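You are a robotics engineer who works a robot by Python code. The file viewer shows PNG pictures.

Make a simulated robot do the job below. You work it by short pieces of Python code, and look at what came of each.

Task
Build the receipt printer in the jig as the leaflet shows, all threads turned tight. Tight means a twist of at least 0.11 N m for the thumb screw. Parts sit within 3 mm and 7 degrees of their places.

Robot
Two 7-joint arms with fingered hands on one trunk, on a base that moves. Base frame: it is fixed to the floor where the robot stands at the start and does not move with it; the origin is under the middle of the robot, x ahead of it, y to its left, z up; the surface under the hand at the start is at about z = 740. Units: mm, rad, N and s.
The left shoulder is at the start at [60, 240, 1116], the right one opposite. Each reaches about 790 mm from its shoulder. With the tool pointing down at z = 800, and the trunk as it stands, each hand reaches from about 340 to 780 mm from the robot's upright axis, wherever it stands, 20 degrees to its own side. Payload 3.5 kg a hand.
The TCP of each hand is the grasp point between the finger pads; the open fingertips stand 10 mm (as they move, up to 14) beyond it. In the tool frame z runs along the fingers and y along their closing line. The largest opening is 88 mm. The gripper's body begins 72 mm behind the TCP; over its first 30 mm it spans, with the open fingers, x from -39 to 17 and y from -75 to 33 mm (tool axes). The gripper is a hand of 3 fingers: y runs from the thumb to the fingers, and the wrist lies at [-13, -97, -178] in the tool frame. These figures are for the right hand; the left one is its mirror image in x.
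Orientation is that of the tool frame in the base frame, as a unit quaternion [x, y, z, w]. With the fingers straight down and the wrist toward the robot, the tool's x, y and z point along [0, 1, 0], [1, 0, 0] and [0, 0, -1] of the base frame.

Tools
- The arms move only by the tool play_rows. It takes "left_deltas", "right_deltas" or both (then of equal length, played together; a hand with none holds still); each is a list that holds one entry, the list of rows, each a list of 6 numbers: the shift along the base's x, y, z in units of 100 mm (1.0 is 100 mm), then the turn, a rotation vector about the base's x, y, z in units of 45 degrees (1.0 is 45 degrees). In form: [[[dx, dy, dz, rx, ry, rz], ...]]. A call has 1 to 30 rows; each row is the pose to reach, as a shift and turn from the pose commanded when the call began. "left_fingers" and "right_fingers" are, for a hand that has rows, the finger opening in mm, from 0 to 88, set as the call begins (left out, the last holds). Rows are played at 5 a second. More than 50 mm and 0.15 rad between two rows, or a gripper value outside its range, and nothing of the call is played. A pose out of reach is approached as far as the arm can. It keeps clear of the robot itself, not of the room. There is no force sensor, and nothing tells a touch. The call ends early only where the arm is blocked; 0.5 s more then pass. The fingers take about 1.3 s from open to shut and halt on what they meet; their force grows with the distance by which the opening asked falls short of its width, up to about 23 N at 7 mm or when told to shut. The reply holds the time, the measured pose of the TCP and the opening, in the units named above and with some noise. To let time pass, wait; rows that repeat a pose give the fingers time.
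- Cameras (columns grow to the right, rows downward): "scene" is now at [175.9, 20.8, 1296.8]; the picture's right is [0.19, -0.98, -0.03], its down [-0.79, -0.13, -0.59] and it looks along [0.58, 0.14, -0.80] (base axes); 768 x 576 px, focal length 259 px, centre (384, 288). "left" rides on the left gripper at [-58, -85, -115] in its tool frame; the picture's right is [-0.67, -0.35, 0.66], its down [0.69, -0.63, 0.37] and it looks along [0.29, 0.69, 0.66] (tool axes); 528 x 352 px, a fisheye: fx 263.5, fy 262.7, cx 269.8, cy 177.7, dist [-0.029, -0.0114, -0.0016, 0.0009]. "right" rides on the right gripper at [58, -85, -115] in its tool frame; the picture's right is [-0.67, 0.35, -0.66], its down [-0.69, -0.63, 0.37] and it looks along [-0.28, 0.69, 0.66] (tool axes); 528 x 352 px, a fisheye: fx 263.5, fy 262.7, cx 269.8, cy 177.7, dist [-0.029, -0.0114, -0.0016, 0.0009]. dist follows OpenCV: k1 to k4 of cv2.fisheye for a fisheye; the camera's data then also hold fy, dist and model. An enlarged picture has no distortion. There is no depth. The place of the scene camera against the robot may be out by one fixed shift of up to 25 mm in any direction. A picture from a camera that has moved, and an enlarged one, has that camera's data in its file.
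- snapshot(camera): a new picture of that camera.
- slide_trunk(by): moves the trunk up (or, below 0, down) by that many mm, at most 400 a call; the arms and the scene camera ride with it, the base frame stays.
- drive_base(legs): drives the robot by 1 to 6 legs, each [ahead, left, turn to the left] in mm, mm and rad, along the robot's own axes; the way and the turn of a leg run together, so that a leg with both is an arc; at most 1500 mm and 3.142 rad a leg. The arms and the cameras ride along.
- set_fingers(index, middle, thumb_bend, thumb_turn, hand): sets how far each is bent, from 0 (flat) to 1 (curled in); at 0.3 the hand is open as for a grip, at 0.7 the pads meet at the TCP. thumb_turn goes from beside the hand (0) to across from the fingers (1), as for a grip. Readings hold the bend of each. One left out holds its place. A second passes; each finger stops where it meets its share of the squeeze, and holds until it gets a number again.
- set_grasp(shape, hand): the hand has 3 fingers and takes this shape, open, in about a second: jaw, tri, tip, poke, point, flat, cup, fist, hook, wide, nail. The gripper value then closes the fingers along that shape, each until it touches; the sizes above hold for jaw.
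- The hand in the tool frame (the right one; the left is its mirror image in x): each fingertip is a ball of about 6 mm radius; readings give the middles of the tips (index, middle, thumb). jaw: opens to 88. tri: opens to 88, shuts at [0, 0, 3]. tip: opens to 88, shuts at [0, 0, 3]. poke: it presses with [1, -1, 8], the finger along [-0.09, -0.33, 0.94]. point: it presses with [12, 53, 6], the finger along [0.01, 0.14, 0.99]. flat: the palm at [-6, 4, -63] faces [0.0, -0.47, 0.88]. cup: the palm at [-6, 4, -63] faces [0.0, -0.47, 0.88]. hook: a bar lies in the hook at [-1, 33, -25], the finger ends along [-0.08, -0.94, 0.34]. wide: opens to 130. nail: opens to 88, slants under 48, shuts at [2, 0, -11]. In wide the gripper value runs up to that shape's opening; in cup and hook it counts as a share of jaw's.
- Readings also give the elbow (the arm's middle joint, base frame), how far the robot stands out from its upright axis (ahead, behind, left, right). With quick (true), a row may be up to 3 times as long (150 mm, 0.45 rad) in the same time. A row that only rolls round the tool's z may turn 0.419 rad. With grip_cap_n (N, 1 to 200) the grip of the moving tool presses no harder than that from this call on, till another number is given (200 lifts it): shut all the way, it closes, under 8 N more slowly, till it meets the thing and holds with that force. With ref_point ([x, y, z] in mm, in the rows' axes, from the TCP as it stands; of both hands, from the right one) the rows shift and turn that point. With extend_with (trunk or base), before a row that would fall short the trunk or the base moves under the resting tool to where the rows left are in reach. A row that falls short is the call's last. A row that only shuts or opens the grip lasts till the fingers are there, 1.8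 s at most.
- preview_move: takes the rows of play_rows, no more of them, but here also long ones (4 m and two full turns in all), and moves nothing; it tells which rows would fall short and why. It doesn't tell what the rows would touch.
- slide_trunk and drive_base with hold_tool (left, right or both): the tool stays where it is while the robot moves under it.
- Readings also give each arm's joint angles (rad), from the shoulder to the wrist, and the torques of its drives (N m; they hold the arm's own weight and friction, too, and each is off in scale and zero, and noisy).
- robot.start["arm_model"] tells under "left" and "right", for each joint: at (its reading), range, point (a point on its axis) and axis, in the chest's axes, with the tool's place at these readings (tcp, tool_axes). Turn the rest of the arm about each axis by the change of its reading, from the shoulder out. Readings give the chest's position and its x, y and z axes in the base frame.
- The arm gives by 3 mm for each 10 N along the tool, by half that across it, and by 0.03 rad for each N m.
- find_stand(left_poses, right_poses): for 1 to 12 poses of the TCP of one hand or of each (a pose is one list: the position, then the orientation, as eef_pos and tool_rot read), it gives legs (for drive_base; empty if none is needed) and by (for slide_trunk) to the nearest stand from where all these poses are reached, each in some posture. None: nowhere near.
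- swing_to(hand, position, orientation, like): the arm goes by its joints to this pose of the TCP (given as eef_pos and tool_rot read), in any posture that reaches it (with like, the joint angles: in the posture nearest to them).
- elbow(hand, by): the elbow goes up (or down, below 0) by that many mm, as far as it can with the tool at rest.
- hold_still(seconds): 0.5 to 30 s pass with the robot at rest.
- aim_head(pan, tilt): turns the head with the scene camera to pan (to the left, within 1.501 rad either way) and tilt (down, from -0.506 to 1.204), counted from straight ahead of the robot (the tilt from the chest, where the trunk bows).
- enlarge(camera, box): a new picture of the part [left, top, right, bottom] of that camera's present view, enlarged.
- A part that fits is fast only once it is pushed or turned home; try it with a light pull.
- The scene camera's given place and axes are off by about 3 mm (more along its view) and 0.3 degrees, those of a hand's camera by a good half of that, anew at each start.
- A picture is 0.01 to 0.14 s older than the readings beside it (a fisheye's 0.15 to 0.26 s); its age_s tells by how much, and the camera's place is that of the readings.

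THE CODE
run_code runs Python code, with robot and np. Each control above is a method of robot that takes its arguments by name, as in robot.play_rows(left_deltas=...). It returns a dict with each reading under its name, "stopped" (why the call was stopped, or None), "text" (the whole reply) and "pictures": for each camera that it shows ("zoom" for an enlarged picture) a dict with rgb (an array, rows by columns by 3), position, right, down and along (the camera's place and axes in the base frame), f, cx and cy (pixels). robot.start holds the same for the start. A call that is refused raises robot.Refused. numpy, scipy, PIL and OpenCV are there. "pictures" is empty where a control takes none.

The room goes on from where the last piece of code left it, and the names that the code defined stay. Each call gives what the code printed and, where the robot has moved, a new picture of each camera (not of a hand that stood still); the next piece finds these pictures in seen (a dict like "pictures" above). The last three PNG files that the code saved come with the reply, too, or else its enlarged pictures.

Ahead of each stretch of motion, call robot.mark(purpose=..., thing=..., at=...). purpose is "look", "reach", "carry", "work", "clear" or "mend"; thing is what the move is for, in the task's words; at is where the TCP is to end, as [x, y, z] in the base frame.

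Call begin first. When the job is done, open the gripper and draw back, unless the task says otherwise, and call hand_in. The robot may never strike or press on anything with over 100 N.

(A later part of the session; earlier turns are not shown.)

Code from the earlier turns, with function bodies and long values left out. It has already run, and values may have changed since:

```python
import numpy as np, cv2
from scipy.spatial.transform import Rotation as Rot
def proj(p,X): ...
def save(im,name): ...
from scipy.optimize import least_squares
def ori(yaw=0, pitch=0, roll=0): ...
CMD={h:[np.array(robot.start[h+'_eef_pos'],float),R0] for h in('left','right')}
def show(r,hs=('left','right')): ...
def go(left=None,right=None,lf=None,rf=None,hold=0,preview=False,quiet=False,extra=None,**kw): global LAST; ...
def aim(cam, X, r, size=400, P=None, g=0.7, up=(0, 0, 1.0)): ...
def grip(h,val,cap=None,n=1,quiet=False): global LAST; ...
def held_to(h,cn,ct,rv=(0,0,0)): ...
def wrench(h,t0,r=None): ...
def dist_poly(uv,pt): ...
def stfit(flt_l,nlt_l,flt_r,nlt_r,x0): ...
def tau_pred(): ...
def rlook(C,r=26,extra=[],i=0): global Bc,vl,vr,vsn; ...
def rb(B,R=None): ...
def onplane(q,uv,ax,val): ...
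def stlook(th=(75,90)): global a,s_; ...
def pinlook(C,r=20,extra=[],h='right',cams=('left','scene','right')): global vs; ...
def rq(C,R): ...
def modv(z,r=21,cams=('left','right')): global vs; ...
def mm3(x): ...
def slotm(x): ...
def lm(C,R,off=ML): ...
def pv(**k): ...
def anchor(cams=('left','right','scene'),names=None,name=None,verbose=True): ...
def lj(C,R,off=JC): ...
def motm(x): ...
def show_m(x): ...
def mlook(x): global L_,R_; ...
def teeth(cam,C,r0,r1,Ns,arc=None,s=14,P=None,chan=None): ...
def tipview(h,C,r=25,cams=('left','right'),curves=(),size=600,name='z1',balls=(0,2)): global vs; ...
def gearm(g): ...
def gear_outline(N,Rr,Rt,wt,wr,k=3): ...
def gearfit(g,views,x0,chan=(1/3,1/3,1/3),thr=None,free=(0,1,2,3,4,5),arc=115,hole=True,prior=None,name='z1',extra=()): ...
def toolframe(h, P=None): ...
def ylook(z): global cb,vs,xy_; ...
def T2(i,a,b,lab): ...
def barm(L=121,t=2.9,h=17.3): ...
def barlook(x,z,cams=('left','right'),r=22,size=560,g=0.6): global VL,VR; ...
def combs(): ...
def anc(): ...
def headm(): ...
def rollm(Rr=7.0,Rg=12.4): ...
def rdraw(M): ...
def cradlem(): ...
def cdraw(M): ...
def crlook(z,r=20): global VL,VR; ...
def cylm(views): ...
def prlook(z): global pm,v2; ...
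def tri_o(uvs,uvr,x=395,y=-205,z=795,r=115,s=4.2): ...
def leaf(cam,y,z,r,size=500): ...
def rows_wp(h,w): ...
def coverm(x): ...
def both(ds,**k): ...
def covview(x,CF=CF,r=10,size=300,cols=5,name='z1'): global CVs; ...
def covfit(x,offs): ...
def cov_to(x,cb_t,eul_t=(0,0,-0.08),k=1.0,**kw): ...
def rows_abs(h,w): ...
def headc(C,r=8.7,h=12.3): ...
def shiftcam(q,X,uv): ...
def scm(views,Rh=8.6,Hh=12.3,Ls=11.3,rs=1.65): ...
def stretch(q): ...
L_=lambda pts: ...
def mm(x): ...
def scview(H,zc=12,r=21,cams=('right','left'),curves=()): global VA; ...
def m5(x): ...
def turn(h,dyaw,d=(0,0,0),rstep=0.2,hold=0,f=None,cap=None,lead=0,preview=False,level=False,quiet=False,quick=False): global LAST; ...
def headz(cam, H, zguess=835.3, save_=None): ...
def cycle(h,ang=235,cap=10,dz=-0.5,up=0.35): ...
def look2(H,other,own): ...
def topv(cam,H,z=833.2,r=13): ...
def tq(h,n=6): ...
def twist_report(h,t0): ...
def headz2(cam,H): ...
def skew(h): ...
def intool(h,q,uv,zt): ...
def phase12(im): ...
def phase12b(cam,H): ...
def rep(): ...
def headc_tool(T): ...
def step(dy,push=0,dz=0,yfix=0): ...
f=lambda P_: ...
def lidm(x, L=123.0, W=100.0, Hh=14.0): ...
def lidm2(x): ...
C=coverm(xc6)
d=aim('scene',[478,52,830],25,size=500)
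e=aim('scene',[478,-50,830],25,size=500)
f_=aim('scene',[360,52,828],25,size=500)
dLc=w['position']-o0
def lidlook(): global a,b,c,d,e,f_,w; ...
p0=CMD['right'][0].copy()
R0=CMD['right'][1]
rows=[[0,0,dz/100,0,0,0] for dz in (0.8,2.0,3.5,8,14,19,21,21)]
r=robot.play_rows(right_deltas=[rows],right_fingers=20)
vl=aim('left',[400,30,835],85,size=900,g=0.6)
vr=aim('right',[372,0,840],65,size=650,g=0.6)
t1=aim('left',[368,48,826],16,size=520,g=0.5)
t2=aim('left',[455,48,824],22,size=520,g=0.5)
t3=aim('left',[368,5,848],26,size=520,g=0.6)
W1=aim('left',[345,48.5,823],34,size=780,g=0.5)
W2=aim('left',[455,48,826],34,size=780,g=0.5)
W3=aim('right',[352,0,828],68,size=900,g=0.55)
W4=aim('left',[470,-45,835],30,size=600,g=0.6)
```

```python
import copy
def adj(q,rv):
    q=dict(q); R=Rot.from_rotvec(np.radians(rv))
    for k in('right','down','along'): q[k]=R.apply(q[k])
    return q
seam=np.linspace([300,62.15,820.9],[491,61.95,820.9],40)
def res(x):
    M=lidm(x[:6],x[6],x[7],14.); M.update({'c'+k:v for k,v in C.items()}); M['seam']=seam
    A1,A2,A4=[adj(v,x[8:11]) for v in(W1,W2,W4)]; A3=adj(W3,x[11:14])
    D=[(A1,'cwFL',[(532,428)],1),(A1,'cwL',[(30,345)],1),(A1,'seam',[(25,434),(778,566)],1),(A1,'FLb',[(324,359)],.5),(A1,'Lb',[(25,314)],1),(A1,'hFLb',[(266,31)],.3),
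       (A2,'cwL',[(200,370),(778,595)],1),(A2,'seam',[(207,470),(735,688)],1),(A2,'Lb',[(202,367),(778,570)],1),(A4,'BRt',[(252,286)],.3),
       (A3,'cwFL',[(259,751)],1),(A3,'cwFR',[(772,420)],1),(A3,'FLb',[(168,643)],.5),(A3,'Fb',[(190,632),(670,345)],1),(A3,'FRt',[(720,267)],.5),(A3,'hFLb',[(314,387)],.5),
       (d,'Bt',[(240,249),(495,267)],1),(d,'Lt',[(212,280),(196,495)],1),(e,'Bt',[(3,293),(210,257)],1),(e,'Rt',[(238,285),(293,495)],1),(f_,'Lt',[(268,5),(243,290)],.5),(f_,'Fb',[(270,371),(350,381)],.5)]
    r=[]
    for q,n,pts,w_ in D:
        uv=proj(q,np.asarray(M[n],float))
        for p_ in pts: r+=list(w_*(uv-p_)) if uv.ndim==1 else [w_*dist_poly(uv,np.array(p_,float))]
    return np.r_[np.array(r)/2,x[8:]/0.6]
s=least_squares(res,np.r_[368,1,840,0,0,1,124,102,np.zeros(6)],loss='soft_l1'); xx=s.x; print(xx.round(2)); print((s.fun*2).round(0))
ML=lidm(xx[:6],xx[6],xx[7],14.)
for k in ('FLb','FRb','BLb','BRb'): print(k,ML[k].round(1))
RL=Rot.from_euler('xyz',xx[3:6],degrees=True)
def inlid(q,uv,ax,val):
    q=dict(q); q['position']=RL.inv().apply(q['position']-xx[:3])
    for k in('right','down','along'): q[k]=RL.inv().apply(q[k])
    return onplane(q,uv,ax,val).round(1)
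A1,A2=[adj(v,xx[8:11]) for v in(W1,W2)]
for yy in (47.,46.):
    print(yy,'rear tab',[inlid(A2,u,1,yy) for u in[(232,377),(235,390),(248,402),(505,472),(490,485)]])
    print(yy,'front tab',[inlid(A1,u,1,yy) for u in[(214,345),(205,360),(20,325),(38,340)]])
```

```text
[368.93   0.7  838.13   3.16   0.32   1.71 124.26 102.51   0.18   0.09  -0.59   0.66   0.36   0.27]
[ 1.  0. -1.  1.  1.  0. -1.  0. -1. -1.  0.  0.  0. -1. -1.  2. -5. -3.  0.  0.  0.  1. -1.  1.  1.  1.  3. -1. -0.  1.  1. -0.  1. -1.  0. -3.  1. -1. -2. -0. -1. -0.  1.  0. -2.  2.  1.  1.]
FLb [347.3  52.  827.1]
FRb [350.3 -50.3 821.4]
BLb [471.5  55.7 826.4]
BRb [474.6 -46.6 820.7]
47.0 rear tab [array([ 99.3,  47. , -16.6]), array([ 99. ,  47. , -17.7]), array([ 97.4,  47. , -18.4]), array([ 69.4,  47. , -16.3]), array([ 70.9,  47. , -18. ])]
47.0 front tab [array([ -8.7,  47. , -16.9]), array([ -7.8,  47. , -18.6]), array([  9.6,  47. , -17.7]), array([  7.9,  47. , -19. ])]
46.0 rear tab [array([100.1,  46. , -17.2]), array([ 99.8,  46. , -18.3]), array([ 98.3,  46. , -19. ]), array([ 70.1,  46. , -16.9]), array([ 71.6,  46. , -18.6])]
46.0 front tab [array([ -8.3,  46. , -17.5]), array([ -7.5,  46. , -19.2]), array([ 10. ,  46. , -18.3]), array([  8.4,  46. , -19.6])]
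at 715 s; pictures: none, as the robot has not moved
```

```python
Hc=xx[:3]+RL.apply([0,0,8.9])
Rg=Rot.from_euler('xyz',[2.0,0,1.2],degrees=True)*ori(0)
pg=Hc-Rg.apply([-2.4,-0.8,3.2]); print(Hc,pg)
robot.mark(purpose='mend',thing='lid',at=[float(v) for v in pg])
r=go(right=[(pg+[0.5,0,11],Rg),(pg+[0,0,0.5],Rg)],step=4,rstep=0.05,hold=2,ease=False)
t0=r['right_joint torques']
t3=aim('left',[369,1,846],30,size=700,g=0.6); t4=aim('right',[369,1,846],30,size=700,g=0.6)
save(np.hstack([t3['rgb'],t4['rgb']]),'z1')
```

```text
[368.99708602   0.20900308 847.01523968] [369.32309797   2.46018904 850.40136992]
right t 716.1 pos [369.    2.1 850.7] err [-0.3 -0.4 -0.2] rot err [-0.23 -0.06  0.09] open 17.9 tips [[4.6, 16.7, 4.4], [-9.2, 16.0, 3.8], [0.5, -17.4, 3.5]]
at 716 s; pictures: scene, right, z1.png
```

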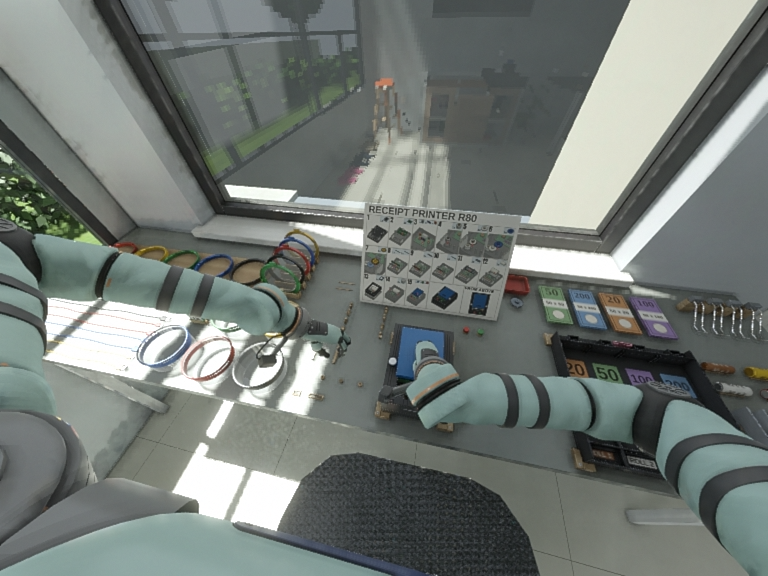

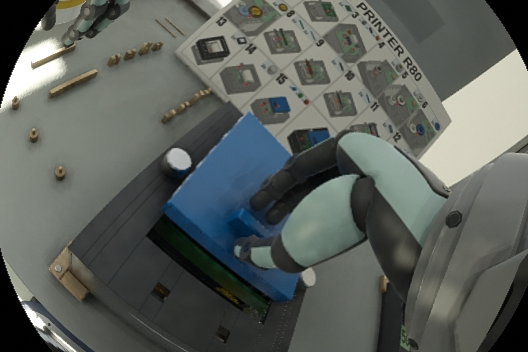

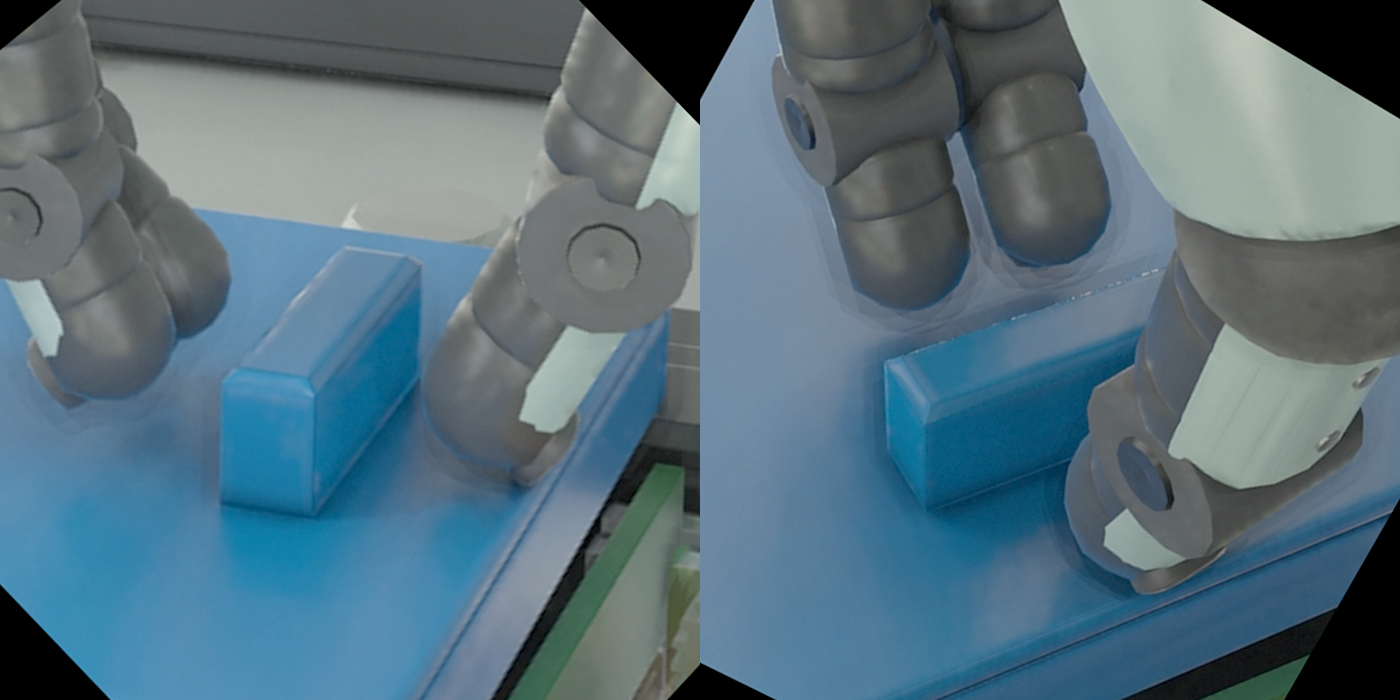

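```python
r=grip('right',0,cap=10,n=2)
t0=r['right_joint torques']
p1,R1=held_to('right',xx[:3],[373.4,1.2,837.3],[-0.8,0,-2.3])
robot.mark(purpose='mend',thing='lid',at=[float(v) for v in p1])
r=go(right=[(p1,R1)],step=1.6,rstep=0.014,hold=2,ease=False)
print(wrench('right',t0))
lidlook()
```

```text
right t 717.4 pos [369.    2.  850.6] err [-0.3 -0.5 -0.3] rot err [-0.23 -0.06  0.09] open 2.5 tips [[4.9, 8.5, 3.6], [-9.0, 8.5, 2.6], [-0.3, -8.8, 2.0]]
right t 718.7 pos [373.4   4.2 849.4] err [-0.4  1.1 -0.7] rot err [-0.03  0.23  0.09] open 2.9 tips [[4.5, 9.2, 3.4], [-9.0, 8.5, 2.6], [-0.3, -8.8, 2.0]]
(array([ 1.57, -0.7 , -0.93,  0.04,  0.07,  0.07]), array([ 1.3, -0.5, -1.1]))
at 719 s; pictures: scene, right, z2.png, z1.png, z3.png
```

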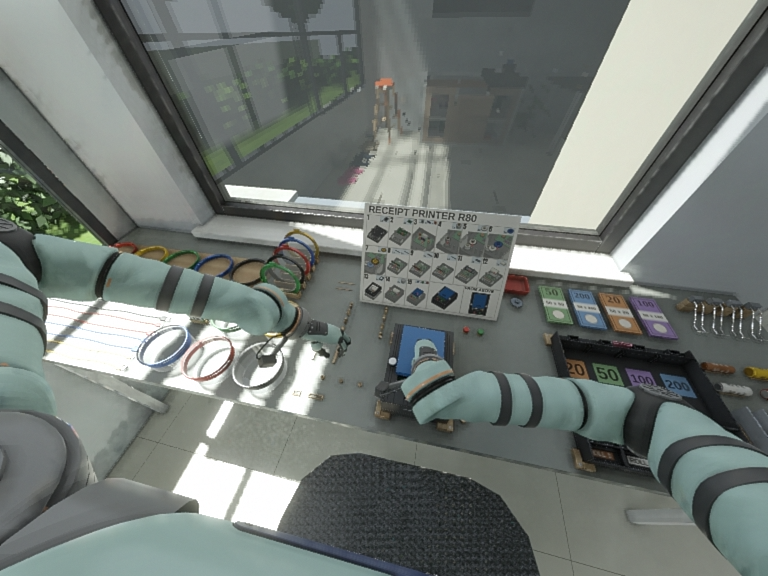

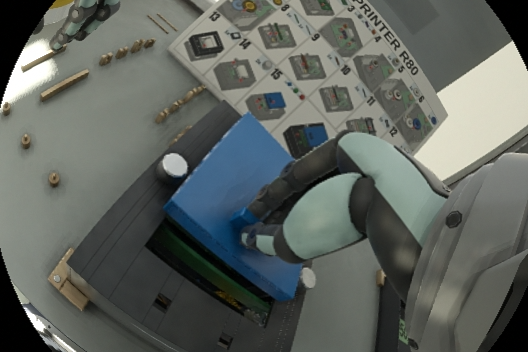

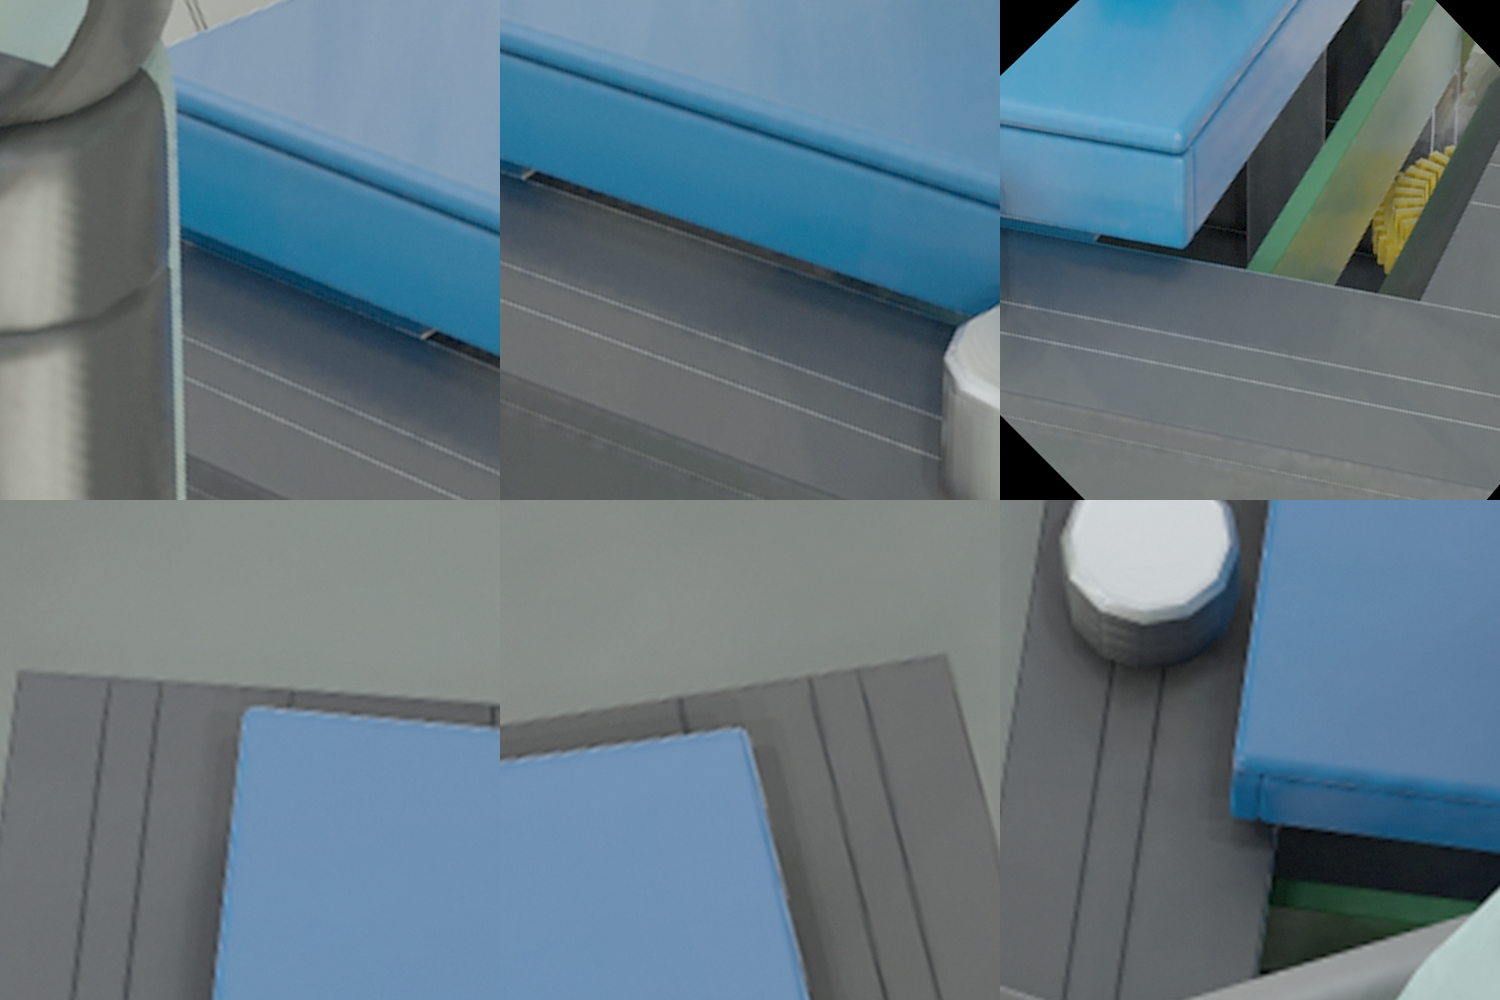

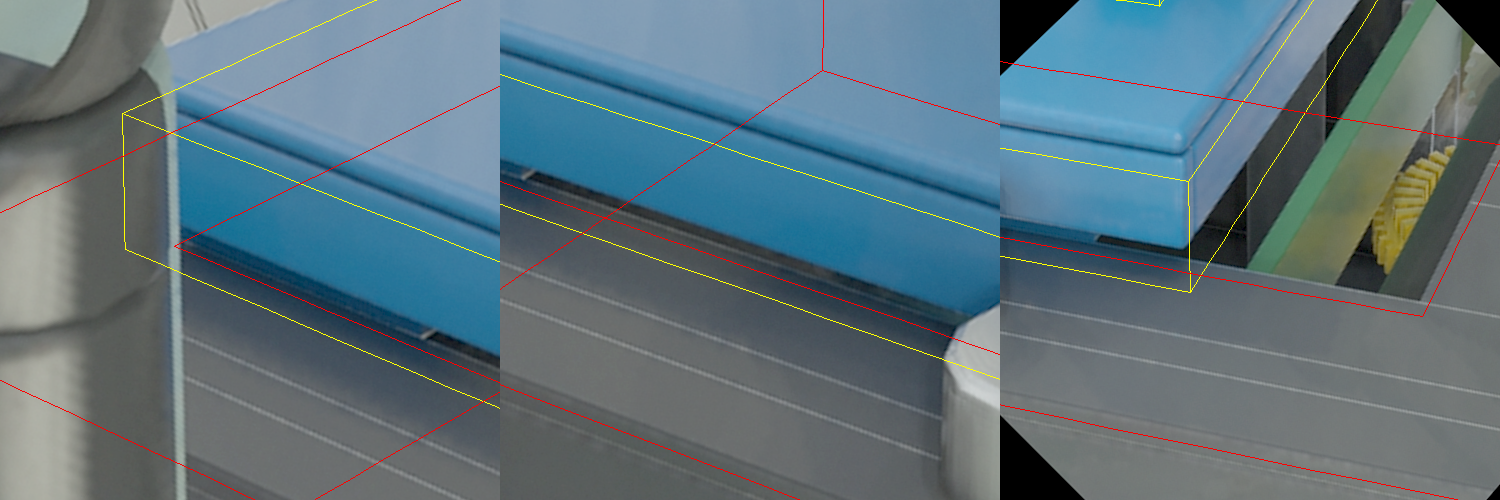

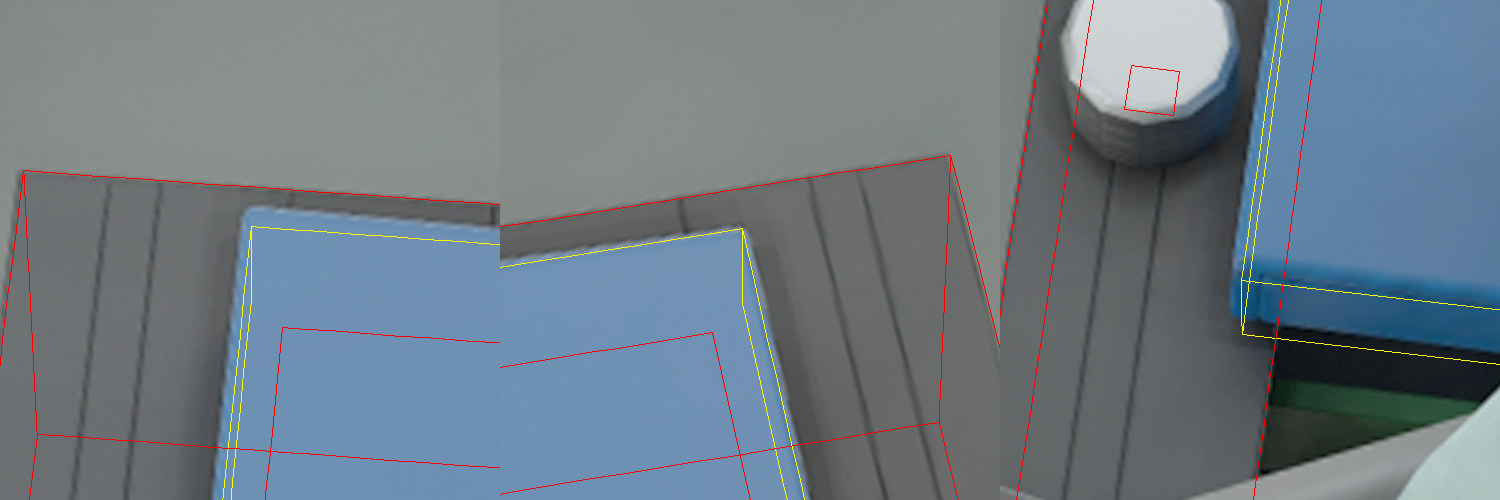

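```python
p1,R1=held_to('right',[373.5,-49.5,821],[373.5,-49.9,820.3],[-2.6,0.3,0])
print(p1-CMD['right'][0])
robot.mark(purpose='work',thing='lid',at=[float(v) for v in p1])
r=go(right=[(p1,R1)],step=1.2,rstep=0.014,hold=2,ease=False)
print(wrench('right',t0))
lidlook()
```

```text
[ 0.14227322  0.83303458 -3.1650829 ]
right t 720.0 pos [372.5   4.9 848.8] err [-1.5  0.9  1.9] rot err [ 0.14  0.09 -0.05] open 2.6 tips [[4.5, 9.2, 3.4], [-9.0, 8.5, 2.6], [-1.0, -7.2, 2.4]]
(array([ 0.86, -1.66,  2.29,  0.31,  0.09,  0.14]), array([0.9, 0.1, 1.7]))
at 720 s; pictures: scene, z2.png, z1.png, z3.png
```

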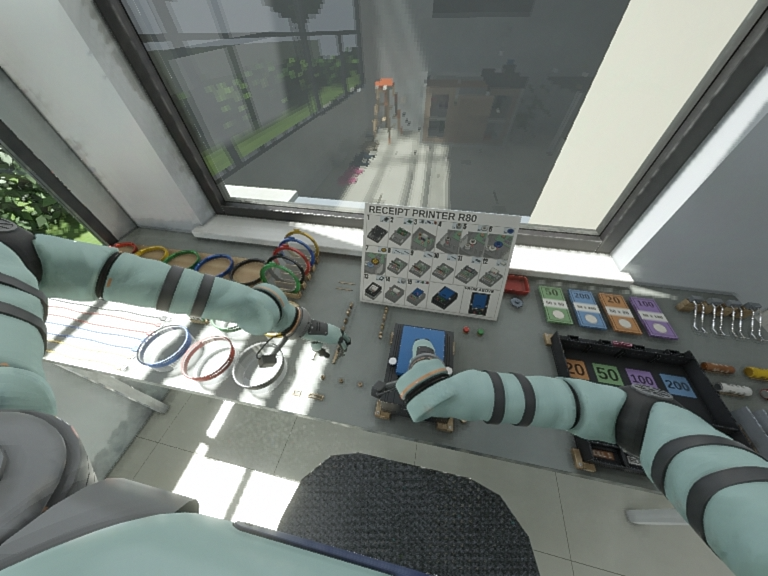

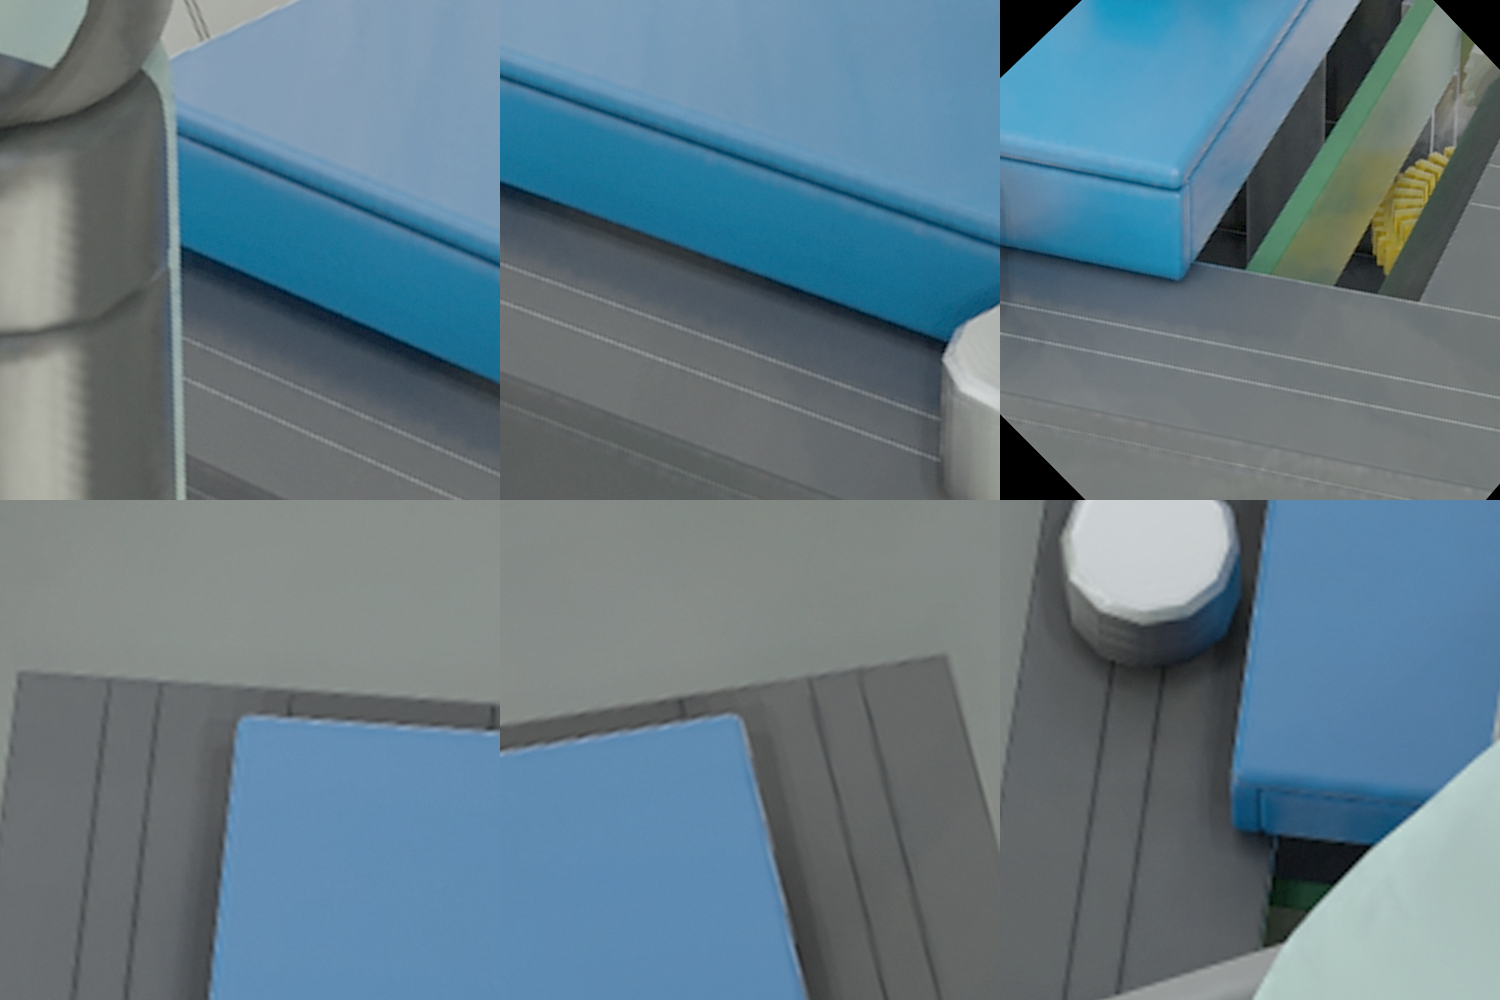

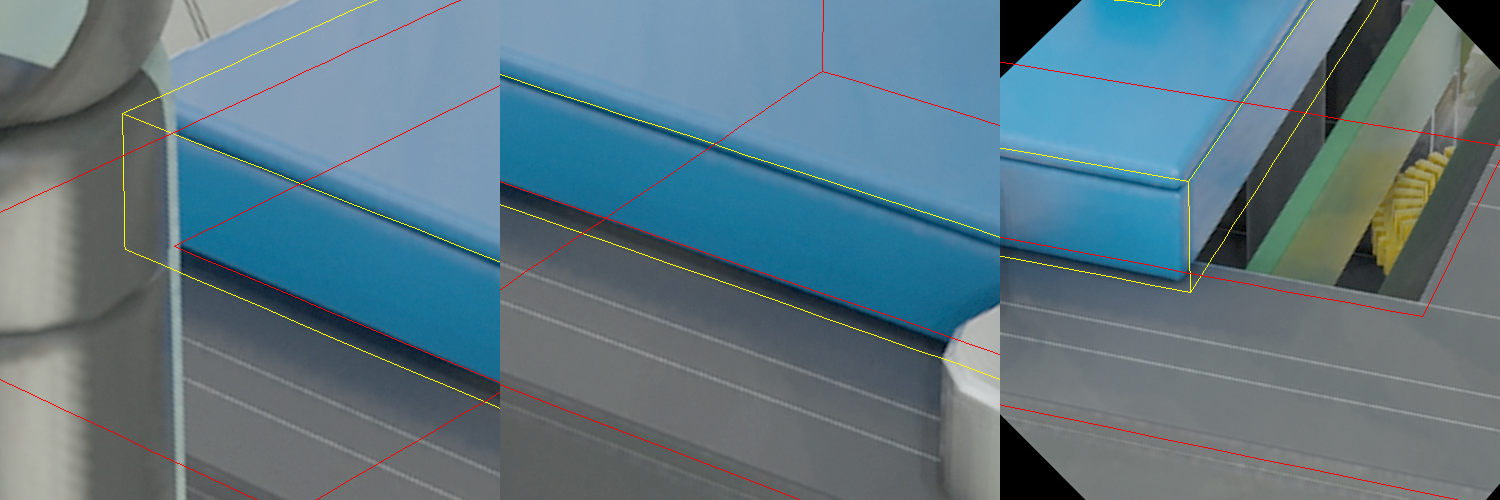

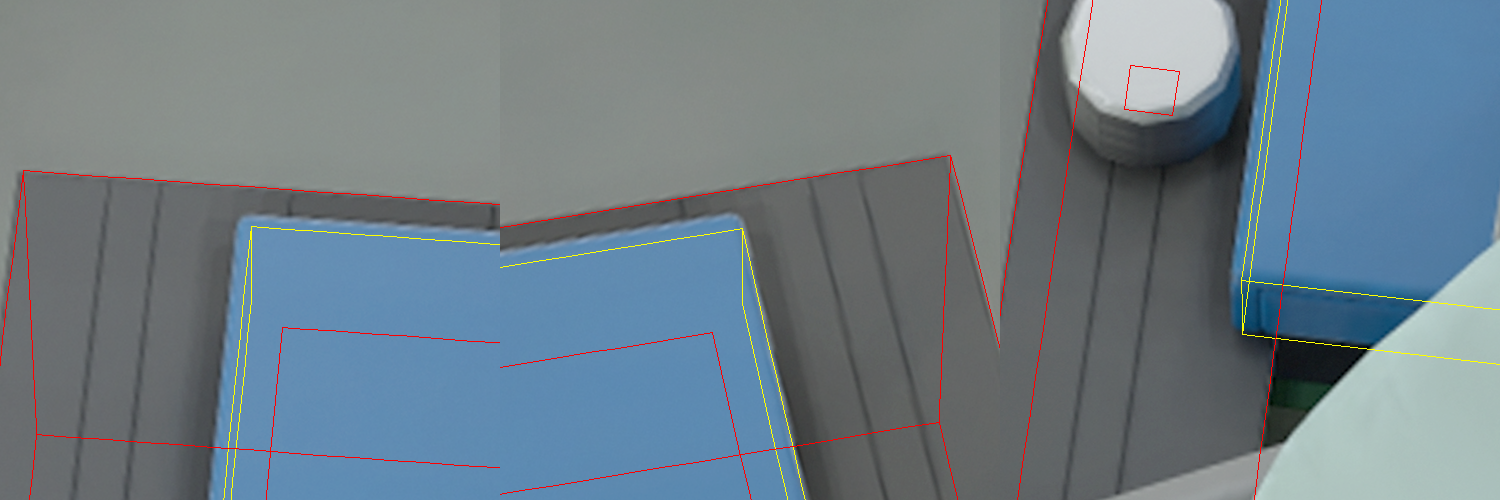

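```python
p0=CMD['right'][0].copy(); Rc0=CMD['right'][1]
robot.mark(purpose='clear',thing='lid',at=[float(v) for v in p0+[0,0,1]])
r=robot.play_rows(right_deltas=[[[0,0,0.01,0,0,0]]*2],right_fingers=16); LAST=r; CMD['right']=[p0+[0,0,1],Rc0]; show(r,['right'])
robot.mark(purpose='reach',thing='lid',at=[430,3.5,851])
r=go(right=[((373.8,3.8,864),ori(0)),((400,3.6,866),ori(0)),((428,3.5,860),ori(0)),((430,3.5,851.5),ori(0))],step=12,hold=2)
t0=r['right_joint torques']
lidlook()
```

```text
right t 720.9 pos [372.5   4.7 848.9] err [-1.5  0.7  1. ] rot err [ 0.22  0.17 -0.04] open 8.4 tips [[4.3, 11.3, 4.3], [-8.4, 11.3, 3.6], [-0.5, -11.0, 1.6]]
right t 723.2 pos [429.6   4.9 852. ] err [-0.4  1.4  0.5] rot err [ 0.06  0.11 -0.02] open 15.8 tips [[4.5, 13.6, 3.9], [-9.0, 14.1, 3.8], [1.4, -14.8, 2.3]]
at 723 s; pictures: scene, right, z2.png, z1.png, z3.png
```

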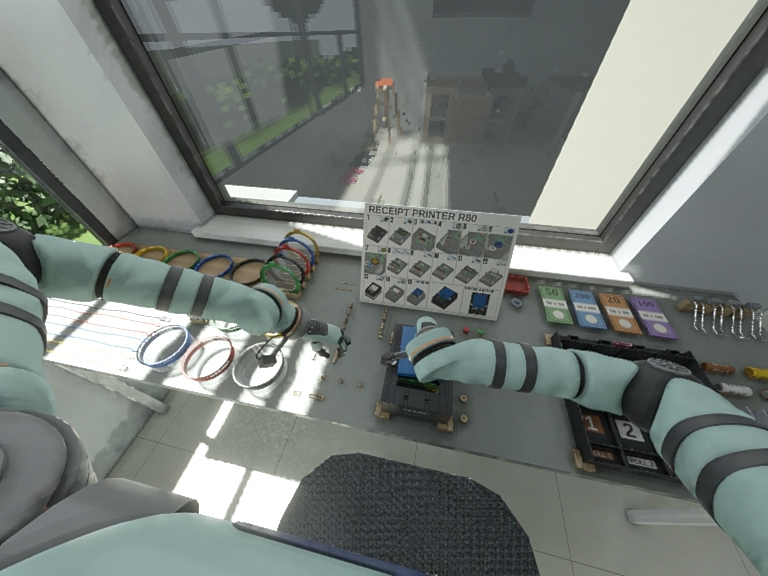

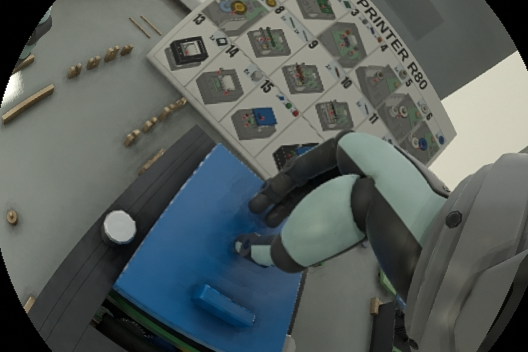

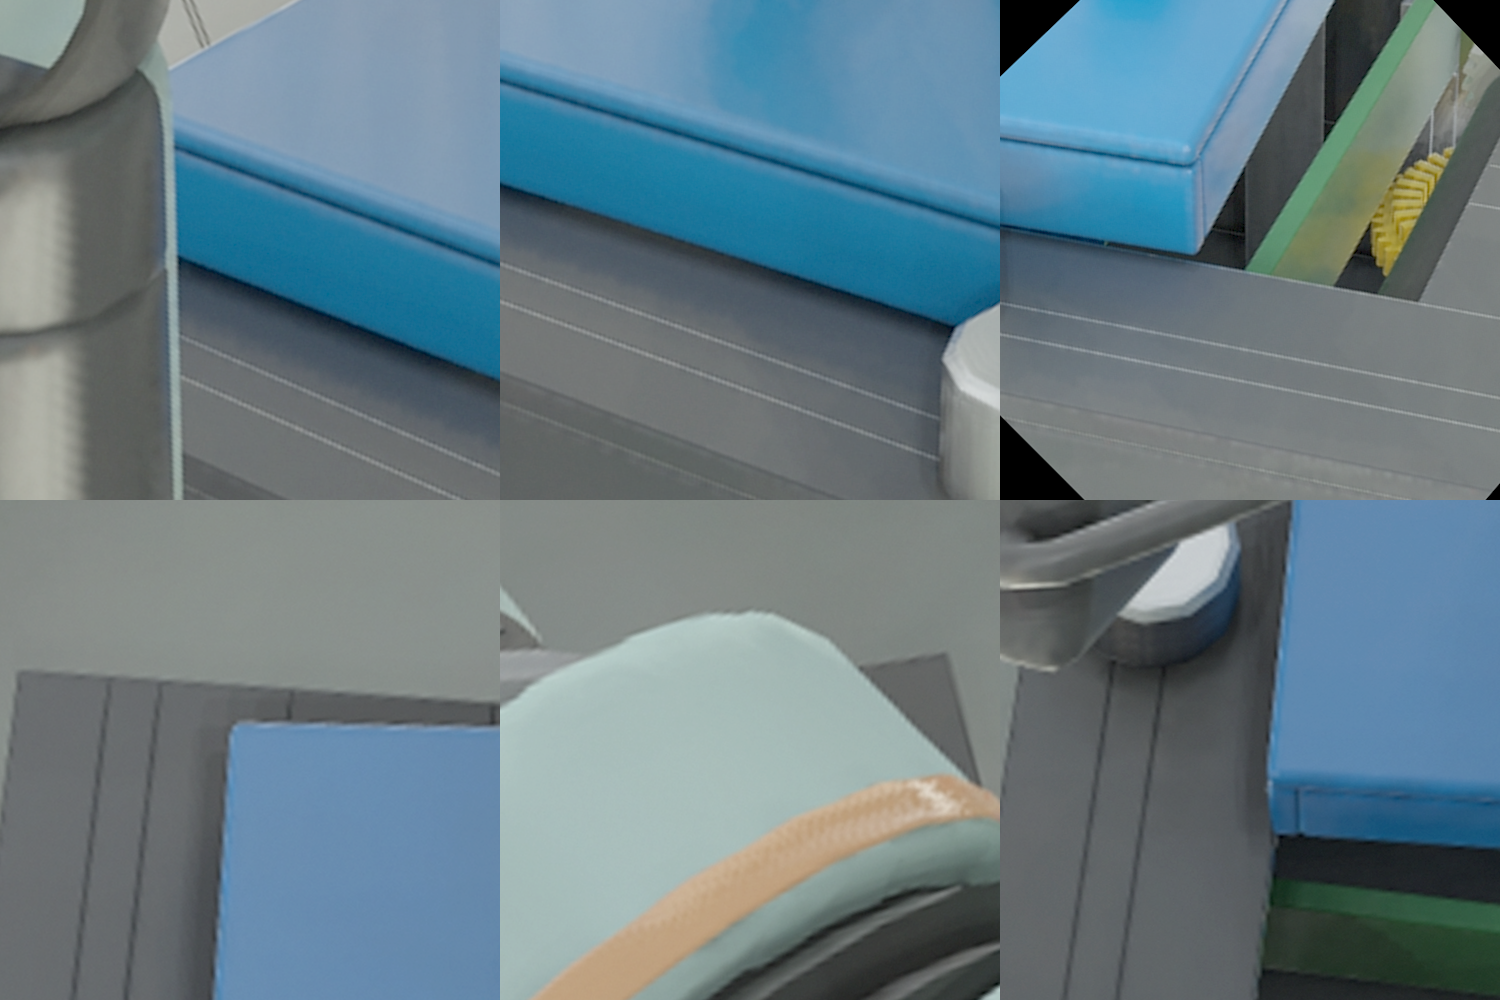

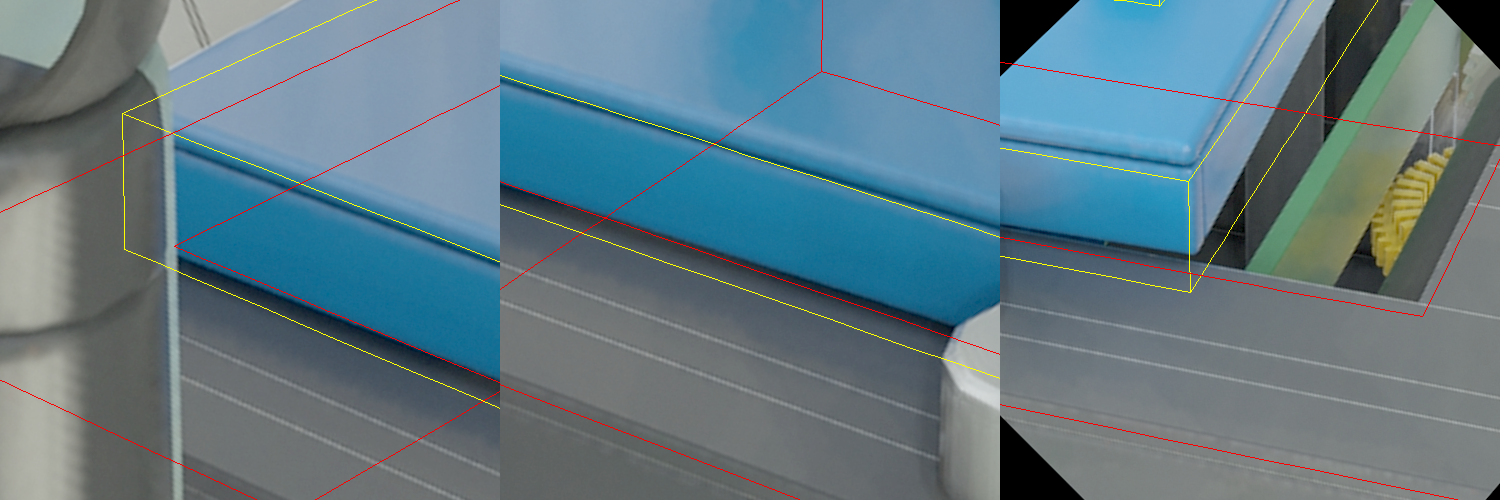

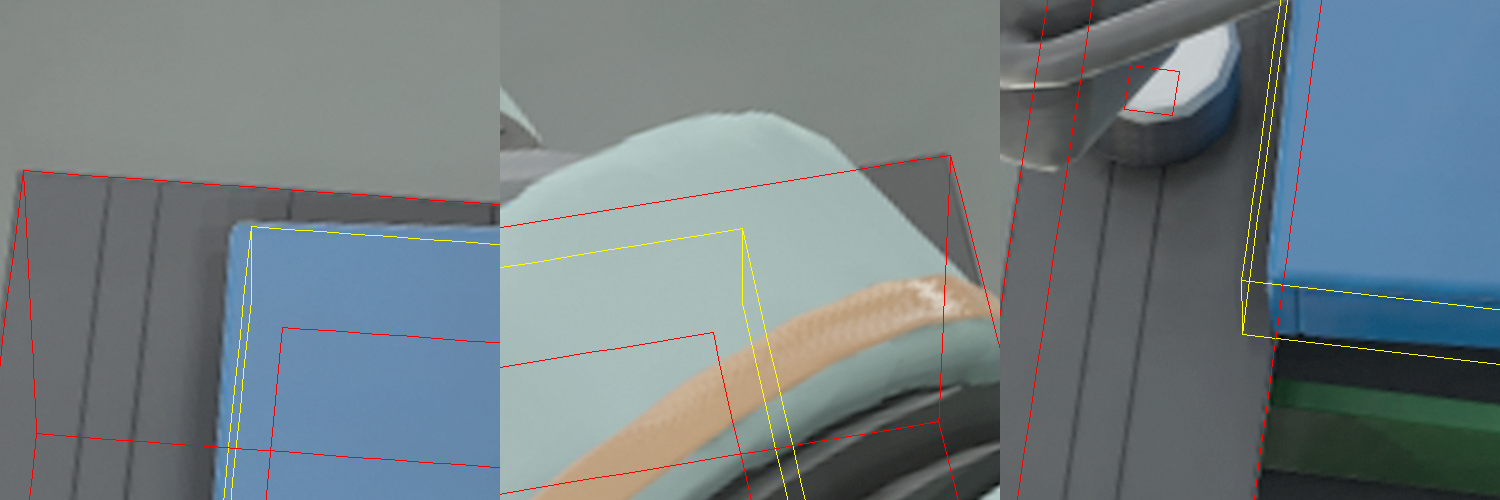

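```python
W1=aim('left',[345,48.5,823],34,size=780,g=0.5); W2=aim('left',[455,48,826],34,size=780,g=0.5)
save(np.hstack([W1['rgb'],W2['rgb']]),'z1')
W5=aim('scene',[348,0,828],68,size=900,g=0.6); W6=aim('left',[352,-45,828],26,size=600,g=0.55)
save(np.hstack([W5['rgb'],np.vstack([W6['rgb'],np.zeros((300,600,3),np.uint8)])]),'z2')
W7=aim('left',[410,0,835],100,size=1000,g=0.6); save(W7['rgb'],'z3')
```

```text
at 723 s; pictures: z1.png, z2.png, z3.png
```

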